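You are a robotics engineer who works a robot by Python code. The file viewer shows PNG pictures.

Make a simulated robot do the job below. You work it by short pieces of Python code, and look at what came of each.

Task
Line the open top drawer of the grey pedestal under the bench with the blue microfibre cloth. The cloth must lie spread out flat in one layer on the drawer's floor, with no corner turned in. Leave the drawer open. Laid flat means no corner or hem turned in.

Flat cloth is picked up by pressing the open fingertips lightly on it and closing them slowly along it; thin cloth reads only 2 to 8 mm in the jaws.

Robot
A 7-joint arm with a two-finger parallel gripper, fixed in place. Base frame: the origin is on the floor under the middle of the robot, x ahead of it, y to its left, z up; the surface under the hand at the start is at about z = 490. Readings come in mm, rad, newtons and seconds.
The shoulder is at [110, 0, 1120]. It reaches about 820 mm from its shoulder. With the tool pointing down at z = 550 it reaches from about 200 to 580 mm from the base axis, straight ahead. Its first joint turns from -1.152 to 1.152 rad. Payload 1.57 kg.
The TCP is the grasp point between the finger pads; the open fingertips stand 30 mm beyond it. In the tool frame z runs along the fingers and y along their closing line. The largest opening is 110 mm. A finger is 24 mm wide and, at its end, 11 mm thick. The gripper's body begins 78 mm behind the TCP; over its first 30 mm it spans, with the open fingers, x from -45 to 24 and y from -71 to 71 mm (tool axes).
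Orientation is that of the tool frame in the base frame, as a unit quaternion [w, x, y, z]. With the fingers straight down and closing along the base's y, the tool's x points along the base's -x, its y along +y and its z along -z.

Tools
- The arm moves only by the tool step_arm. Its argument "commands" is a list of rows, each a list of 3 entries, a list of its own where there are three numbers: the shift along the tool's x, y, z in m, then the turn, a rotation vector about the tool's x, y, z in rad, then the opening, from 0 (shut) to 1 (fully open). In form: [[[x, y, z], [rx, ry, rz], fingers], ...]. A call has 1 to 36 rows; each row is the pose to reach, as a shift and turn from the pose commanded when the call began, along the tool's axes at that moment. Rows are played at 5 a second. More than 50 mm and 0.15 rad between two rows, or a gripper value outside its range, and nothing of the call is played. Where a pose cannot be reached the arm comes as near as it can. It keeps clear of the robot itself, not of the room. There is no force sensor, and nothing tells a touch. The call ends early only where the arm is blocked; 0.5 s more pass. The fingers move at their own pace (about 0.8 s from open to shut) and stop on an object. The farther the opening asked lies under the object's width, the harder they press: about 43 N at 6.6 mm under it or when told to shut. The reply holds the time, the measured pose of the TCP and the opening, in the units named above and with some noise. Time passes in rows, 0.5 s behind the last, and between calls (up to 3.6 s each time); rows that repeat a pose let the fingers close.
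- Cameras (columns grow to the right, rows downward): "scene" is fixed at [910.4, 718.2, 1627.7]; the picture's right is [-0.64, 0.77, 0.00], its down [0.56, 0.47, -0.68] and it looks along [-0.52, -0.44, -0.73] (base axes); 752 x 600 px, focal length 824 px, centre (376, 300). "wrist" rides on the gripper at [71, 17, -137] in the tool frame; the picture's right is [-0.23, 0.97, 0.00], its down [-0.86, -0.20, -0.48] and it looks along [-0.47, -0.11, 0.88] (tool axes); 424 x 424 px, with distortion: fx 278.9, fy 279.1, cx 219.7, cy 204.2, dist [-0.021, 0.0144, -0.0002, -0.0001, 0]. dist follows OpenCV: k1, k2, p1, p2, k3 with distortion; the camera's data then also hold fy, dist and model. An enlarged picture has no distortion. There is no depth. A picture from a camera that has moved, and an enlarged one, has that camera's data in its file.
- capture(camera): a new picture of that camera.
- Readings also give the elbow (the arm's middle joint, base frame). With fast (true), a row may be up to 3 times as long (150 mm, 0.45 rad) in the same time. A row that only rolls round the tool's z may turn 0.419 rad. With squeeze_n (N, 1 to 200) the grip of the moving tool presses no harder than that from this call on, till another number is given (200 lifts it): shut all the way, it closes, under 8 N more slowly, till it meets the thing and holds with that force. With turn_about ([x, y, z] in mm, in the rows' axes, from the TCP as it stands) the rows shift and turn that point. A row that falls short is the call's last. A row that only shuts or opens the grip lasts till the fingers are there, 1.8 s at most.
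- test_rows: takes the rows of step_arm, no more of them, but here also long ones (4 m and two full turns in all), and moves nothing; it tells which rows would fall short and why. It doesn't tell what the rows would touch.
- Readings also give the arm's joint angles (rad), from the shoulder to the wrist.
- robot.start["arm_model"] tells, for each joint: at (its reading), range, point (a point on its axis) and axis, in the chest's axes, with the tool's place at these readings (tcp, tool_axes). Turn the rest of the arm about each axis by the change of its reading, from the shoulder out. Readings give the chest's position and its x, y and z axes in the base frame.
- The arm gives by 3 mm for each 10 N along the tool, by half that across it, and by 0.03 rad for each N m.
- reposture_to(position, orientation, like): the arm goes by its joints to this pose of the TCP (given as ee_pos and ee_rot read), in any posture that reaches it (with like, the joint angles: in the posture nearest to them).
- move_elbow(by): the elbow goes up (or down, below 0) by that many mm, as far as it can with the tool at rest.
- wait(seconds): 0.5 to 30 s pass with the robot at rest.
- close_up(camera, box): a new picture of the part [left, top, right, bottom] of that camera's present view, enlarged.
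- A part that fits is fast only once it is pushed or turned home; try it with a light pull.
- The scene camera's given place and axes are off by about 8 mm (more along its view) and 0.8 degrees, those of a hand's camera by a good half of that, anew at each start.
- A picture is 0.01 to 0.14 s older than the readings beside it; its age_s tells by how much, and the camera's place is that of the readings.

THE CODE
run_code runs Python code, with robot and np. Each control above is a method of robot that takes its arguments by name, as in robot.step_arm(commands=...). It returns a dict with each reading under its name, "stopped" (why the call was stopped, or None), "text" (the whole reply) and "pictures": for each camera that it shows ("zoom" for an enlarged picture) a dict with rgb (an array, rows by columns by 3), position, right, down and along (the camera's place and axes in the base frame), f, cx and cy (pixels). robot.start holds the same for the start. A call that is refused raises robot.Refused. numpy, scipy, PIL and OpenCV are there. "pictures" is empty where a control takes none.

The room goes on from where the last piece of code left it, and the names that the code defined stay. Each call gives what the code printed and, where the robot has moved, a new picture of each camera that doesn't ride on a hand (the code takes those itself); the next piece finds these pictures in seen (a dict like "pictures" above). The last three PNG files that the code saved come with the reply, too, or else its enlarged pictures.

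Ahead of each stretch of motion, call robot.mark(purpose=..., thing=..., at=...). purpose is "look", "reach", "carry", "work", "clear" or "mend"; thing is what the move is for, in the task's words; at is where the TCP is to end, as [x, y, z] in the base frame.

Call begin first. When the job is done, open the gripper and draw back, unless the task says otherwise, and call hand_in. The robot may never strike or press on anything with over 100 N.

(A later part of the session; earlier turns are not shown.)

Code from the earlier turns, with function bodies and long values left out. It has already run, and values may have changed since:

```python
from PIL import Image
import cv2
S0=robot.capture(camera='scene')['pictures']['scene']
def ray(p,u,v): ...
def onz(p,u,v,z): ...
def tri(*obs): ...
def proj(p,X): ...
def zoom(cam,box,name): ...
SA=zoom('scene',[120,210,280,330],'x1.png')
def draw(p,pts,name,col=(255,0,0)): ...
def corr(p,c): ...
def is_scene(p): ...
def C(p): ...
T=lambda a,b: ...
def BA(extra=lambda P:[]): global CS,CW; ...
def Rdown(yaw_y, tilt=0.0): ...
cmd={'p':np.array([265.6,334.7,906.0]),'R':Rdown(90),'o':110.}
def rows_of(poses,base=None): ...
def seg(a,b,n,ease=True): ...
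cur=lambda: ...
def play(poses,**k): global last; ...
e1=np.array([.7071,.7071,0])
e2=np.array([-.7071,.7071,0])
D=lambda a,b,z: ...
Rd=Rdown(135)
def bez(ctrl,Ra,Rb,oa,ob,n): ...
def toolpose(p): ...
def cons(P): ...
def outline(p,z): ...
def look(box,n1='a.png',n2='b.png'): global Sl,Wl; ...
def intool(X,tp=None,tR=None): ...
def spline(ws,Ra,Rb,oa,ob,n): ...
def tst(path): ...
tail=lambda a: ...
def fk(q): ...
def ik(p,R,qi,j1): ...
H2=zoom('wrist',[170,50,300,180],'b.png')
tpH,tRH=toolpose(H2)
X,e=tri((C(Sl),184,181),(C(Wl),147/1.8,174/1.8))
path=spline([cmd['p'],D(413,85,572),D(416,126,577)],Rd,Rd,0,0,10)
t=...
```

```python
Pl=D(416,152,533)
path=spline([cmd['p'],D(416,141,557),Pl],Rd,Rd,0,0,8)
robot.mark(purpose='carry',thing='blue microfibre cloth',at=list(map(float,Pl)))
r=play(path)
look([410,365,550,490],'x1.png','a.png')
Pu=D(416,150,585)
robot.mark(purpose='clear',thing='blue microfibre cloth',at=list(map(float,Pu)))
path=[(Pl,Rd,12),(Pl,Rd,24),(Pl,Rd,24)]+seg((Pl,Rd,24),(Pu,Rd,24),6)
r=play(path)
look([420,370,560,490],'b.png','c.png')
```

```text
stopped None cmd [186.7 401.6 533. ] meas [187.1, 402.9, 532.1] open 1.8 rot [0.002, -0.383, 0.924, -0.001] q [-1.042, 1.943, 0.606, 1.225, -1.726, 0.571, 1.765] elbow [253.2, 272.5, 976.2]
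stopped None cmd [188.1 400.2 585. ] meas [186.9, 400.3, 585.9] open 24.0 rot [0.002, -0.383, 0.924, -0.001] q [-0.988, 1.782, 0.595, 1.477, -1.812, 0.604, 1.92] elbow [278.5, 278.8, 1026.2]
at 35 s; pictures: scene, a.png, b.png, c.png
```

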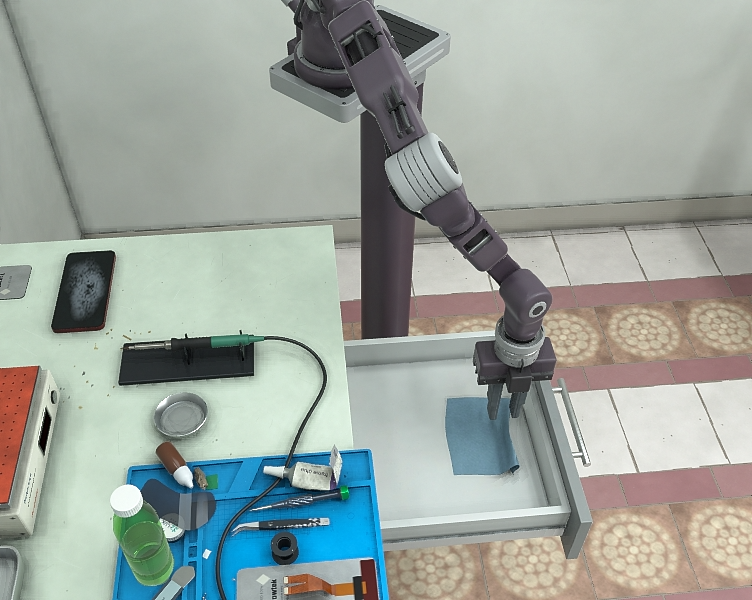

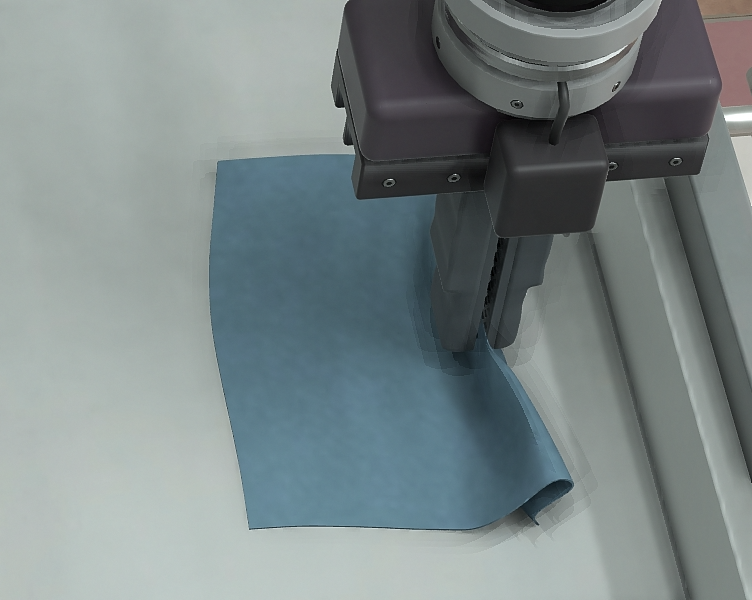

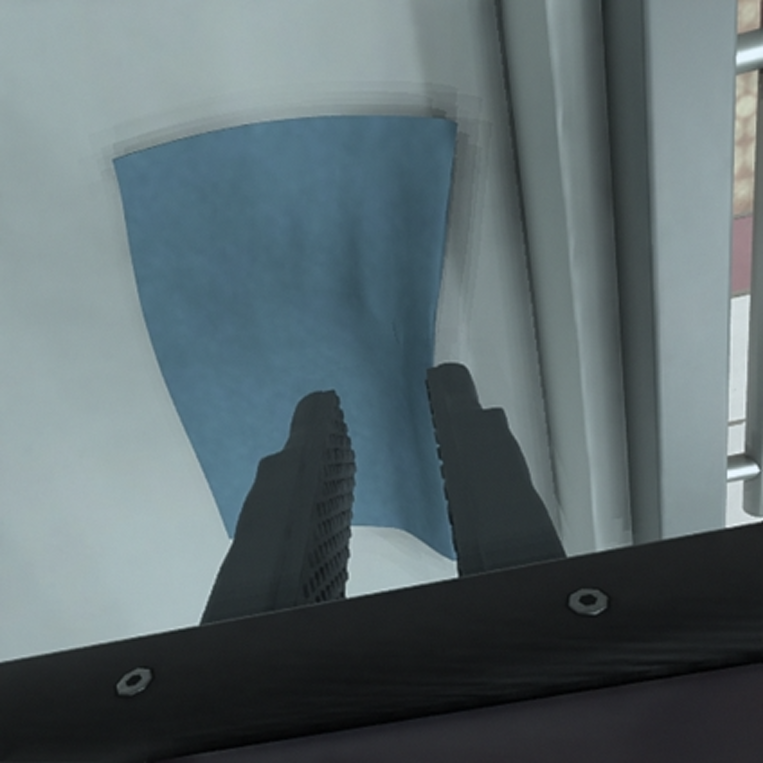

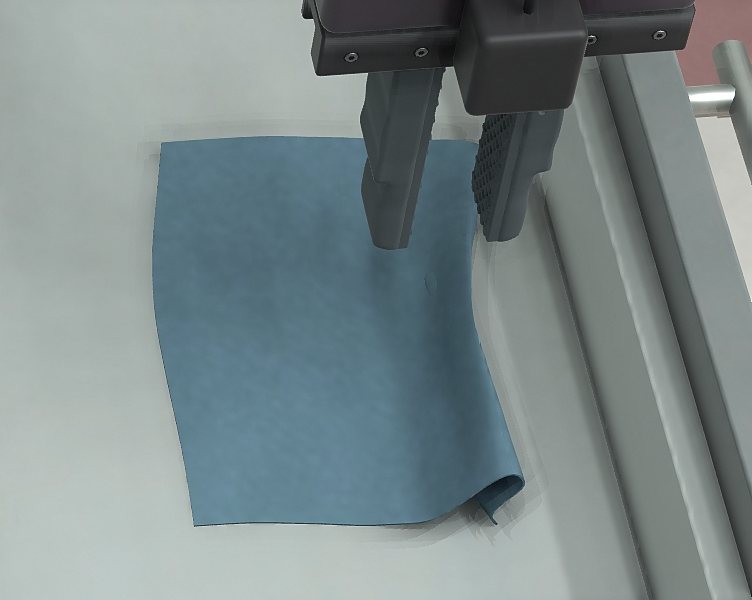

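```python
for u,v in[(161,143),(153,280),(162,350),(194,525),(475,143),(472,290),(494,524)]:
    X=onz(C(Sl),u,v,491.5);print((u,v),round(X@e1,1),round(X@e2,1))
X,e=tri((C(Sl),161,143),(C(Wl),113/1.8,159/1.8));print(X,X@e1,X@e2,e)
for u,v in[(113,159),(140,300),(175,410),(230,540),(457,122)]:
    X=onz(C(Wl),u/1.8,v/1.8,491.5);print('w',(u,v),round(X@e1,1),round(X@e2,1))
_=zoom('scene',[480,405,530,480],'a.png')
```

```text
(161, 143) 332.7 77.7
(153, 280) 387.7 66.4
(162, 350) 415.1 65.1
(194, 525) 480.6 65.0
(475, 143) 342.6 184.2
(472, 290) 401.4 170.8
(494, 524) 489.1 159.4
[181.5 292.2 493.2] 334.94100929177085 78.2241689477856 [1.2, 1.2]
w (113, 159) 335.6 78.6
w (140, 300) 379.2 69.3
w (175, 410) 421.1 65.7
w (230, 540) 482.3 66.4
w (457, 122) 350.4 187.5
at 35 s; pictures: a.png
```

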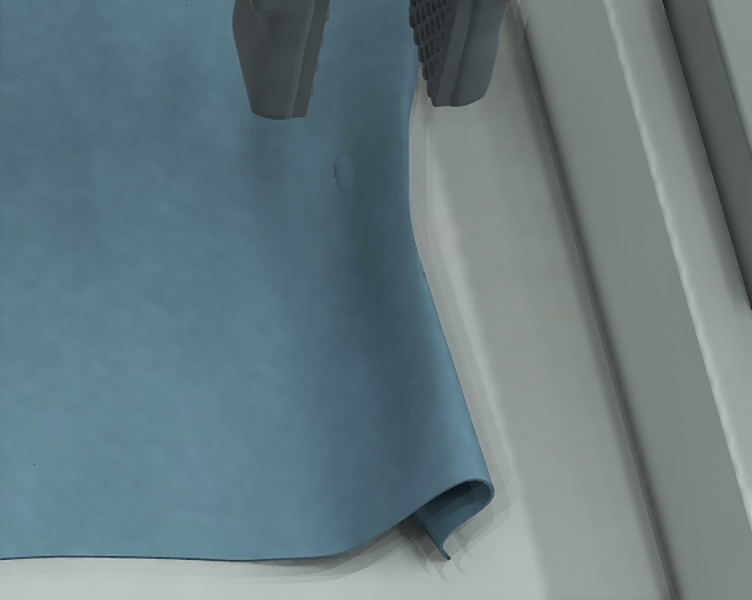

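```python
Pp=D(409,92,519)
path=bez([cmd['p'],D(411,100,580),D(409,92,555),Pp],Rd,Rd,24,24,10)
t=tst(path+[(D(409,-5,519),Rd,24),(D(409,10,640),Rd,24)]);print(t)
if 'every row' in t:
    robot.mark(purpose='reach',thing='blue microfibre cloth',at=list(map(float,Pp)))
    r=play(path)
    look([410,370,550,490])
```

```text
every row is in reach
stopped None cmd [224.2 354.3 519. ] meas [223.7, 353.9, 523.0] open 24.0 rot [0.001, -0.383, 0.924, -0.001] q [-0.885, 1.941, 0.501, 1.372, -1.976, 0.513, 1.932] elbow [296.1, 242.9, 976.4]
at 37 s; pictures: scene, a.png, b.png
```

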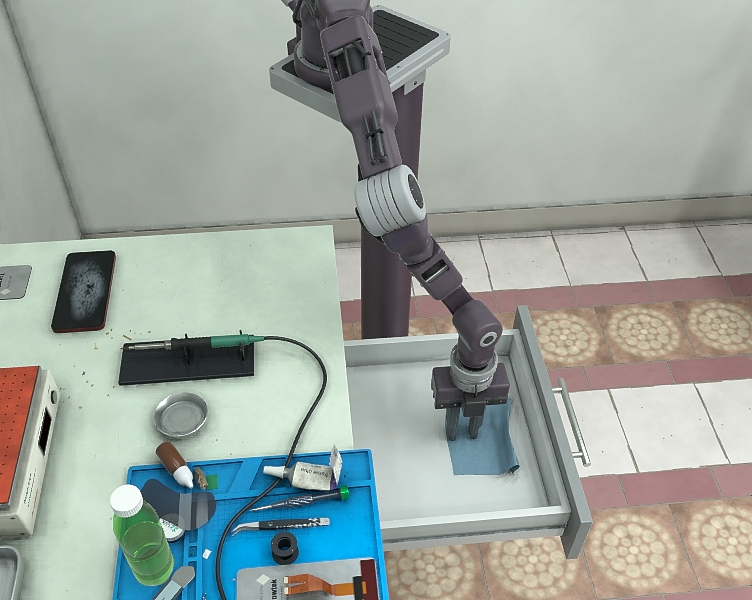

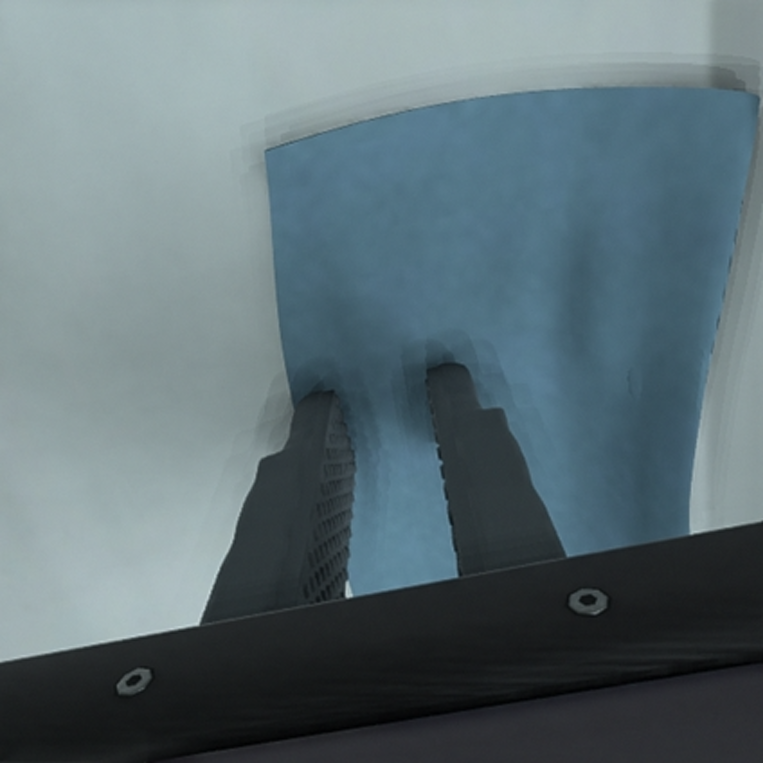

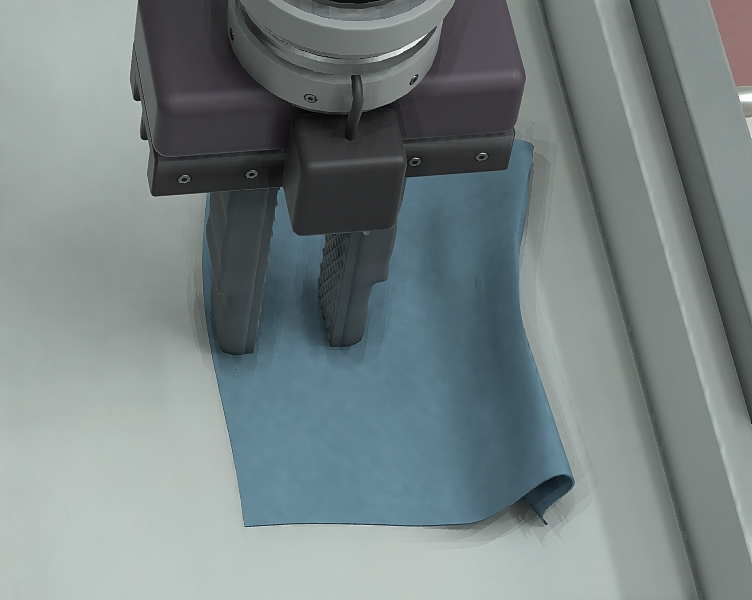

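```python
Sref=Sl
zp=521.5
path=[(D(409,92,zp),Rd,24)]+seg((D(409,92,zp),Rd,24),(D(409,57,zp),Rd,24),6)
robot.mark(purpose='work',thing='blue microfibre cloth',at=list(map(float,D(409,0,zp))))
r=play(path)
look([410,370,550,490])
```

```text
stopped None cmd [248.9 329.5 521.5] meas [248.4, 328.9, 523.5] open 24.0 rot [0.001, -0.383, 0.924, 0.0] q [-0.78, 1.932, 0.466, 1.436, -2.087, 0.508, 1.963] elbow [319.1, 222.6, 979.4]
at 39 s; pictures: scene, a.png, b.png
```

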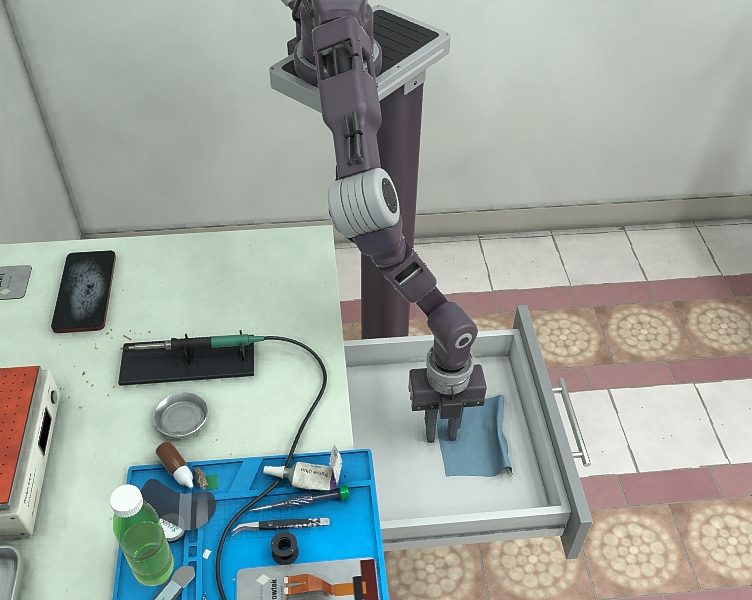

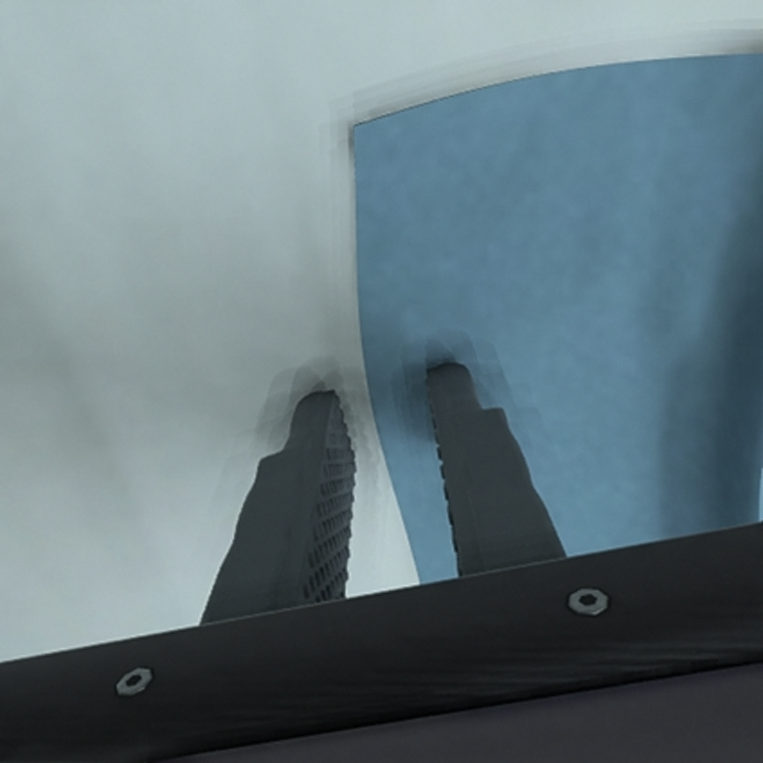

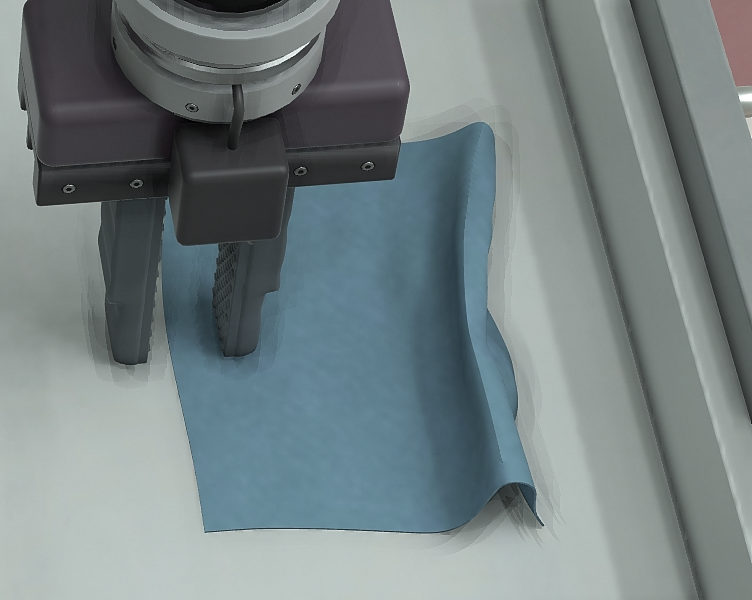

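```python
Rt=Rdown(135,3)
zp=520.6
a=(D(409,58.5,zp),Rt,24)
path=[a]+seg(a,(D(409,8,zp),Rt,24),10)
robot.mark(purpose='work',thing='blue microfibre cloth',at=list(map(float,path[-1][0])))
r=play(path)
look([390,370,550,490])
```

```text
stopped None cmd [283.5 294.9 520.6] meas [283.0, 295.7, 523.1] open 23.9 rot [0.009, -0.383, 0.924, -0.02] q [-0.688, 1.915, 0.41, 1.485, -2.14, 0.515, 1.958] elbow [341.6, 205.7, 984.6]
at 42 s; pictures: scene, a.png, b.png
```

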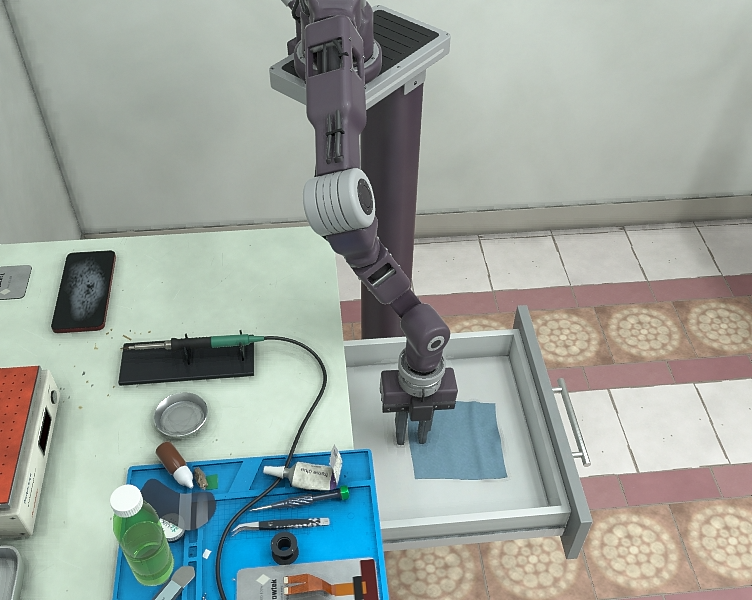

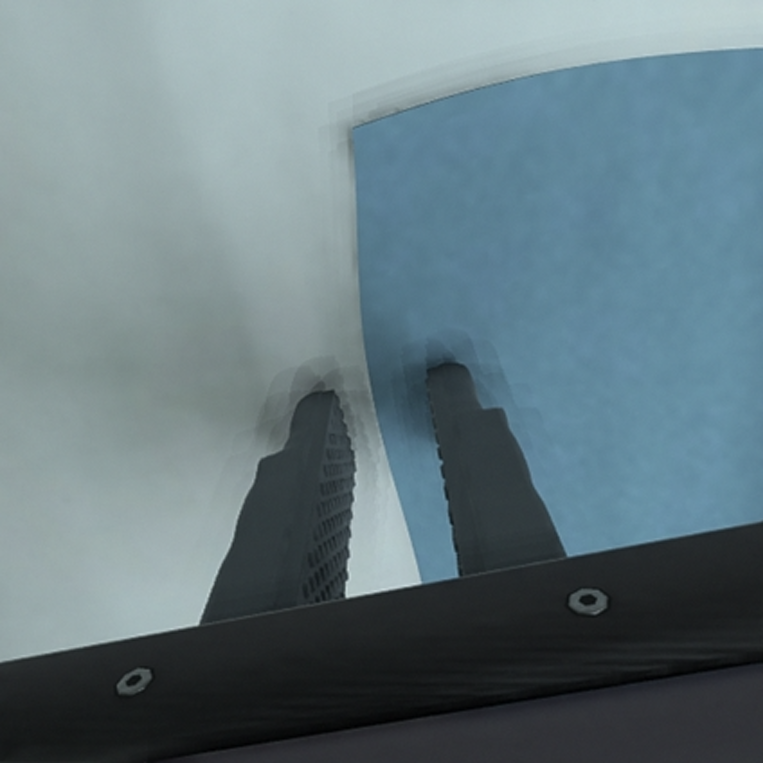

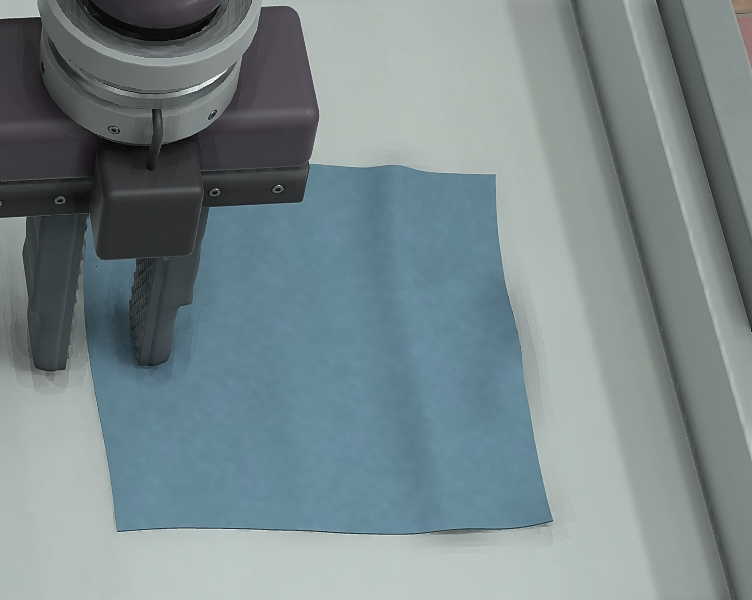

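```python
for u,v in[(117,531),(552,521),(496,175),(521,350),(90,350)]:
    X=onz(C(Sl),u,v,492.5);print((u,v),round(X@e1,1),round(X@e2,1))
X=onz(C(Sref),546,523,492.5);print('before',X@e1,X@e2)
_=zoom('scene',[455,450,520,495],'a.png')
_=zoom('scene',[450,385,515,430],'b.png')
w=zoom('wrist',[190,0,424,234],'c.png')
Image.fromarray(cv2.resize(w['rgb'],None,fx=2,fy=2,interpolation=cv2.INTER_CUBIC)).save('c.png')
```

```text
(117, 531) 482.8 3.1
(552, 521) 492.7 148.6
(496, 175) 351.0 157.8
(521, 350) 425.1 151.8
(90, 350) 411.2 3.0
before 489.3374712930794 159.84984756708036
at 42 s; pictures: a.png, b.png, c.png
```

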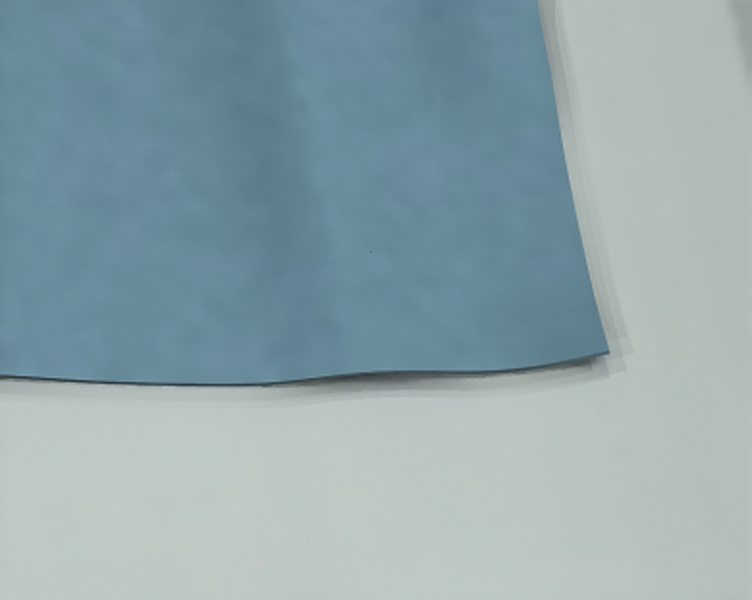

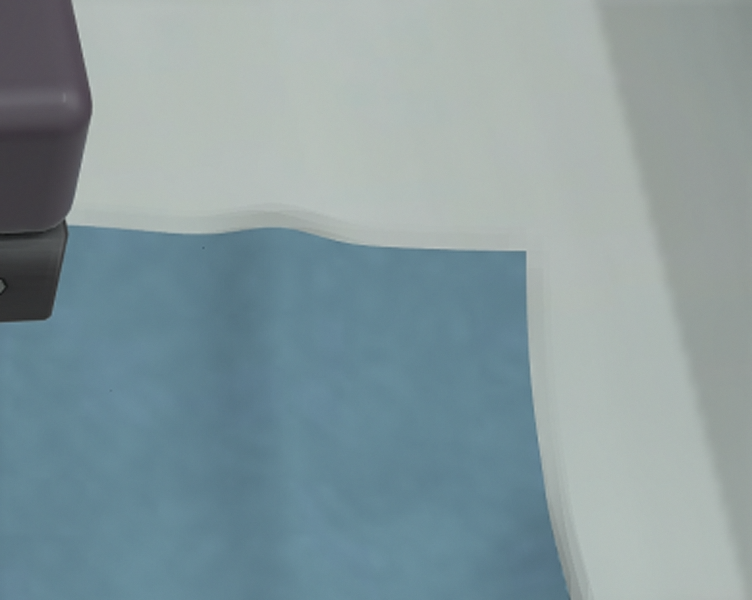

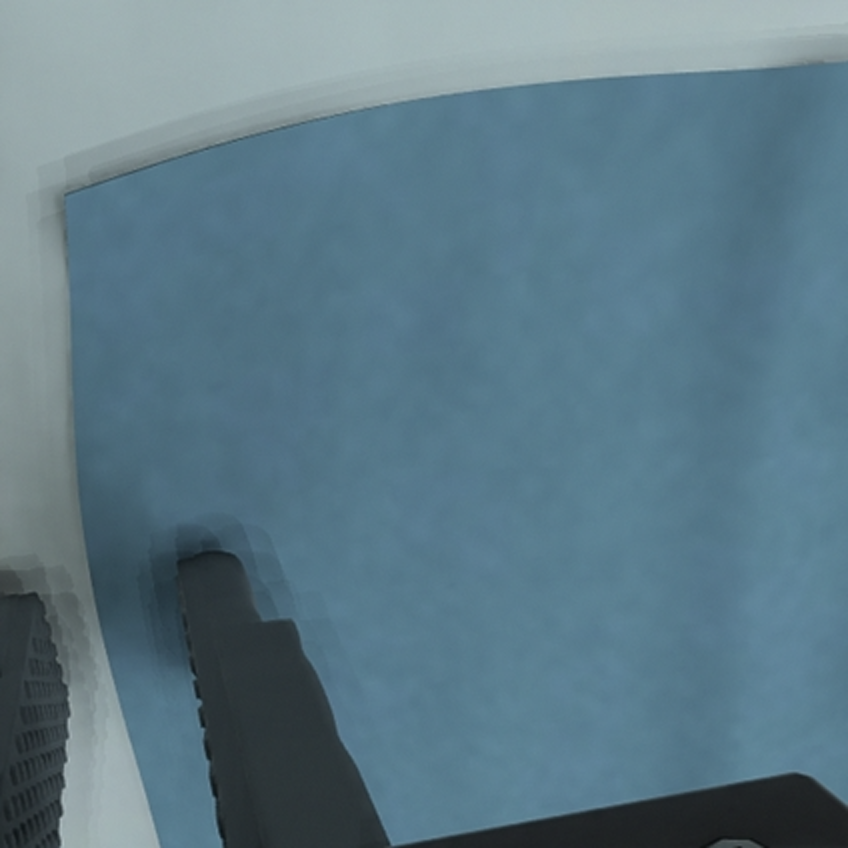

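```python
end=D(414,55,780)
path=bez([cmd['p'],D(409,8,600),D(412,45,680),end],Rt,Rd,24,24,14)
ops=[24,24,24,24,36,50,65,80,95,110,110,110,110,110]
path=[(p,R,o) for (p,R,_),o in zip(path,ops)]
t=tst(path);print(t)
if 'every row' in t:
    robot.mark(purpose='clear',thing='blue microfibre cloth',at=list(map(float,end)))
    r=play(path)
    look([385,375,535,500])
    O=outline(Sl,492.5);L=np.c_[O@e1,O@e2]
    print(L.min(0),L.max(0),'area',cv2.contourArea(L.astype(np.float32)))
    Sn=robot.capture(camera='scene')['pictures']['scene']
    d=np.abs(Sn['rgb'].astype(int)-S0['rgb'].astype(int)).max(2)
    Image.fromarray(np.clip(d*3,0,255).astype(np.uint8)).save('c.png')
```

```text
every row is in reach
stopped None cmd [253.8 331.6 780. ] meas [253.1, 332.0, 781.1] open 110.0 rot [0.001, -0.383, 0.924, 0.002] q [-0.682, 1.196, 0.627, 2.162, -1.791, 0.588, 1.986] elbow [349.6, 215.5, 1223.5]
[334.3   1.1] [493.9 156.5] area 21936.292779050033
at 45 s; pictures: scene, a.png, b.png, c.png
```

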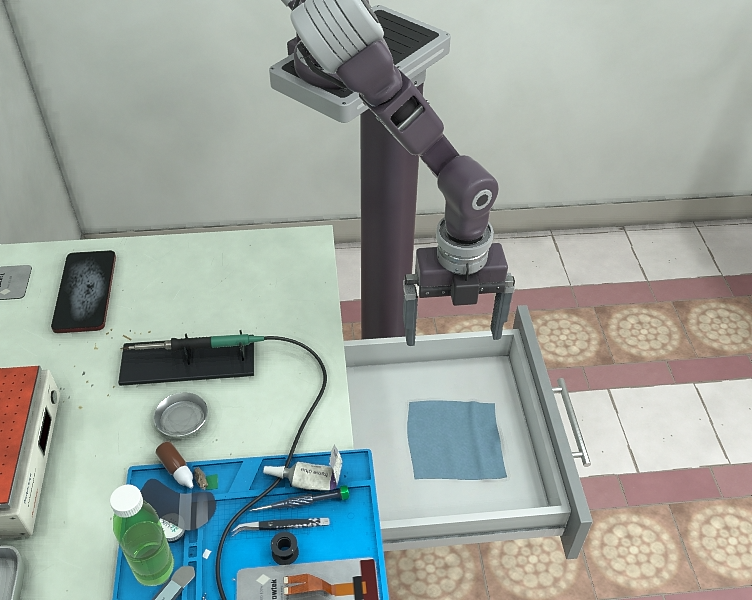

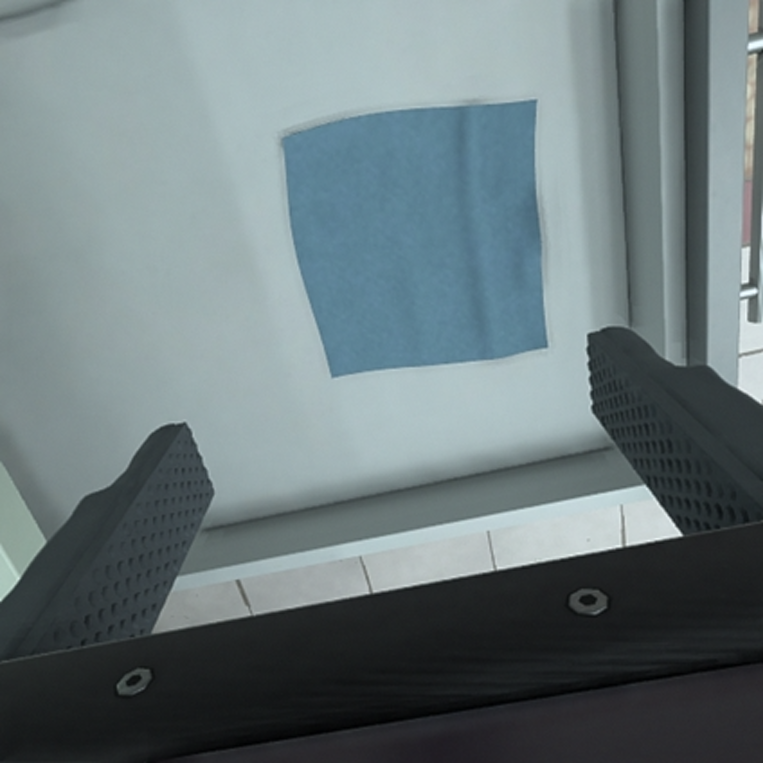

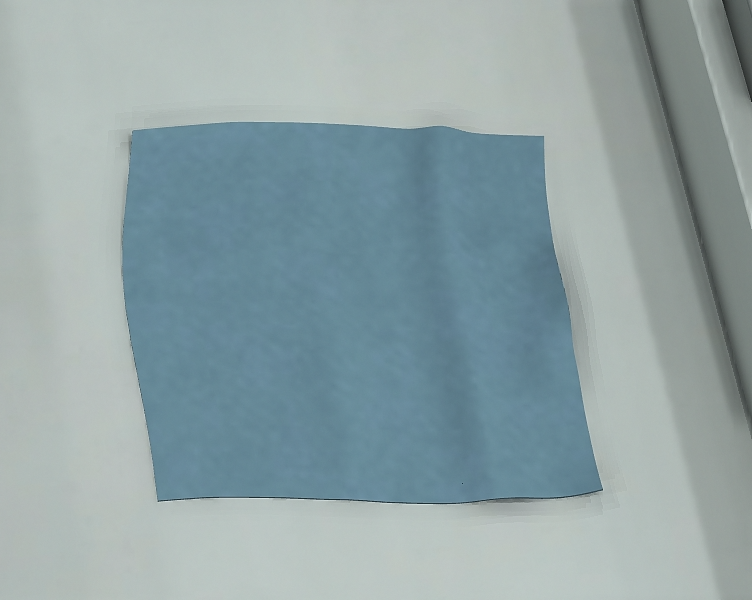

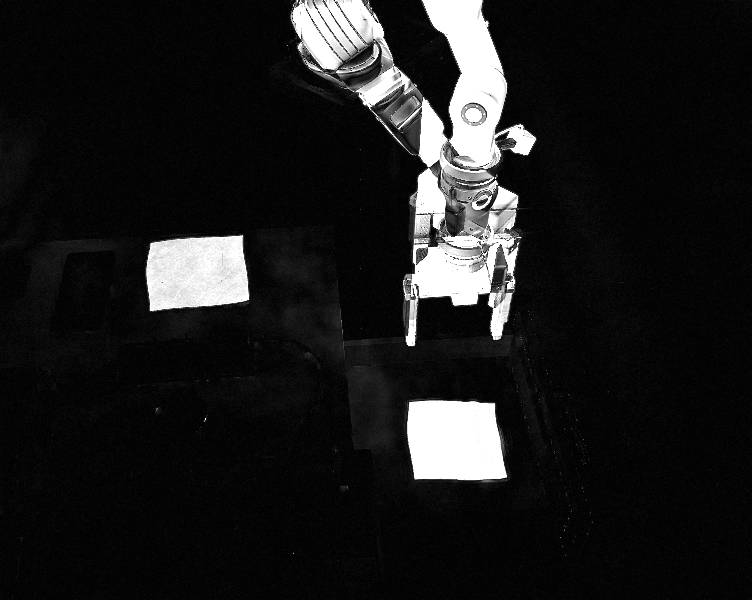

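```python
_=zoom('scene',[460,395,530,485],'a.png')
w=zoom('wrist',[200,30,320,160],'b.png')
Image.fromarray(cv2.resize(w['rgb'],None,fx=2,fy=2,interpolation=cv2.INTER_CUBIC)).save('b.png')
for s,wv in [((133,130),(283,136)),((544,136),(537,100)),((603,490),(548,347)),((158,501),(332,377))]:
    X,e=tri((C(Sl),*s),(C(Wl),wv[0]/1.8,wv[1]/1.8));print(round(X@e1,1),round(X@e2,1),round(X[2],1),e)
```

```text
337.7 13.4 496.1 [0.9, 0.9]
353.1 156.7 496.0 [0.7, 0.7]
495.3 147.7 496.9 [0.4, 0.4]
483.9 3.0 493.4 [0.6, 0.6]
at 45 s; pictures: a.png, b.png
```

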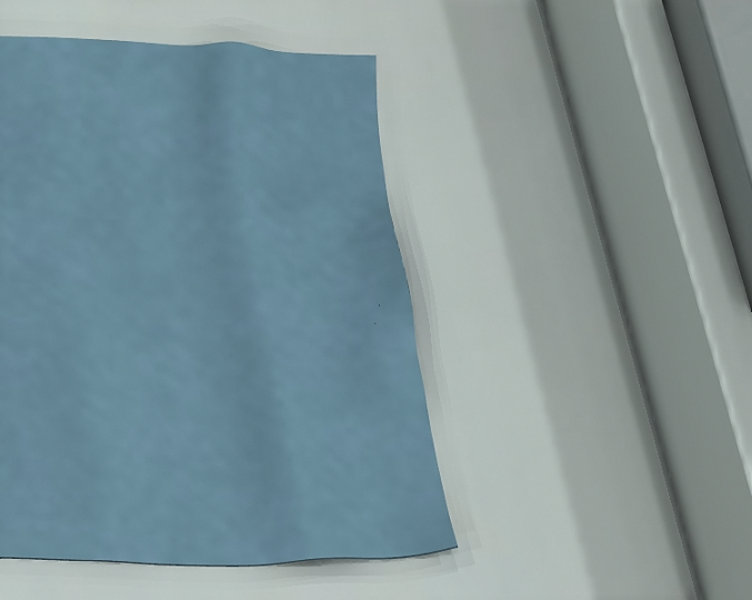

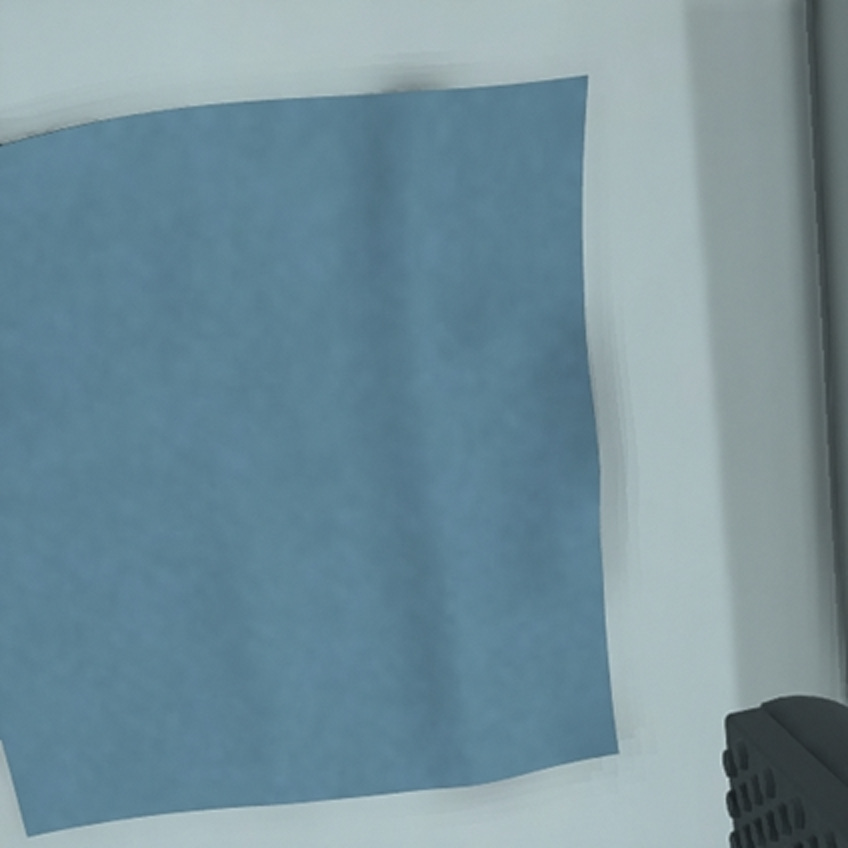

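```python
a,b,c,d=[onz(C(Sl),*s,494) for s in[(133,130),(544,136),(603,490),(158,501)]]
n=np.linalg.norm
print('now',[round(n(x-y),1) for x,y in[(a,b),(b,c),(c,d),(d,a),(a,c),(b,d)]])
a0,b0,c0,d0=[onz(C(SA),u,v,722) for u,v in [(144,173),(578,137),(607,438),(142,493)]]
print('bench',[round(n(x-y),1) for x,y in[(a0,b0),(b0,c0),(c0,d0),(d0,a0),(a0,c0),(b0,d0)]])
def dev(O,p,q):
    t=(q-p)/n(q-p);m=np.array([-t[1],t[0],0]);m*=np.sign(m@e2);s=(O-p)@t;w=(O-p)@m
    return [round(float(np.median(w[(abs(s-k*n(q-p))<2)&(abs(w)<12)])),1) for k in np.arange(.1,.95,.1)]
print(dev(outline(Sl,494),b,c));print(dev(outline(SA,722),b0,c0))
```

```text
now [np.float64(144.6), np.float64(142.1), np.float64(146.0), np.float64(148.6), np.float64(207.8), np.float64(203.1)]
bench [np.float64(147.3), np.float64(144.4), np.float64(146.2), np.float64(150.1), np.float64(210.6), np.float64(205.1)]
[-2.0, -3.0, -3.3, -2.5, -1.7, -2.3, -2.0, -2.0, -1.4]
[-1.9, -2.5, -2.3, -1.5, -0.6, 0.1, 0.3, 0.1, -0.2]
at 45 s; pictures: none, as the robot has not moved
```

Request:
hand_in()

```text
Handed in.
```

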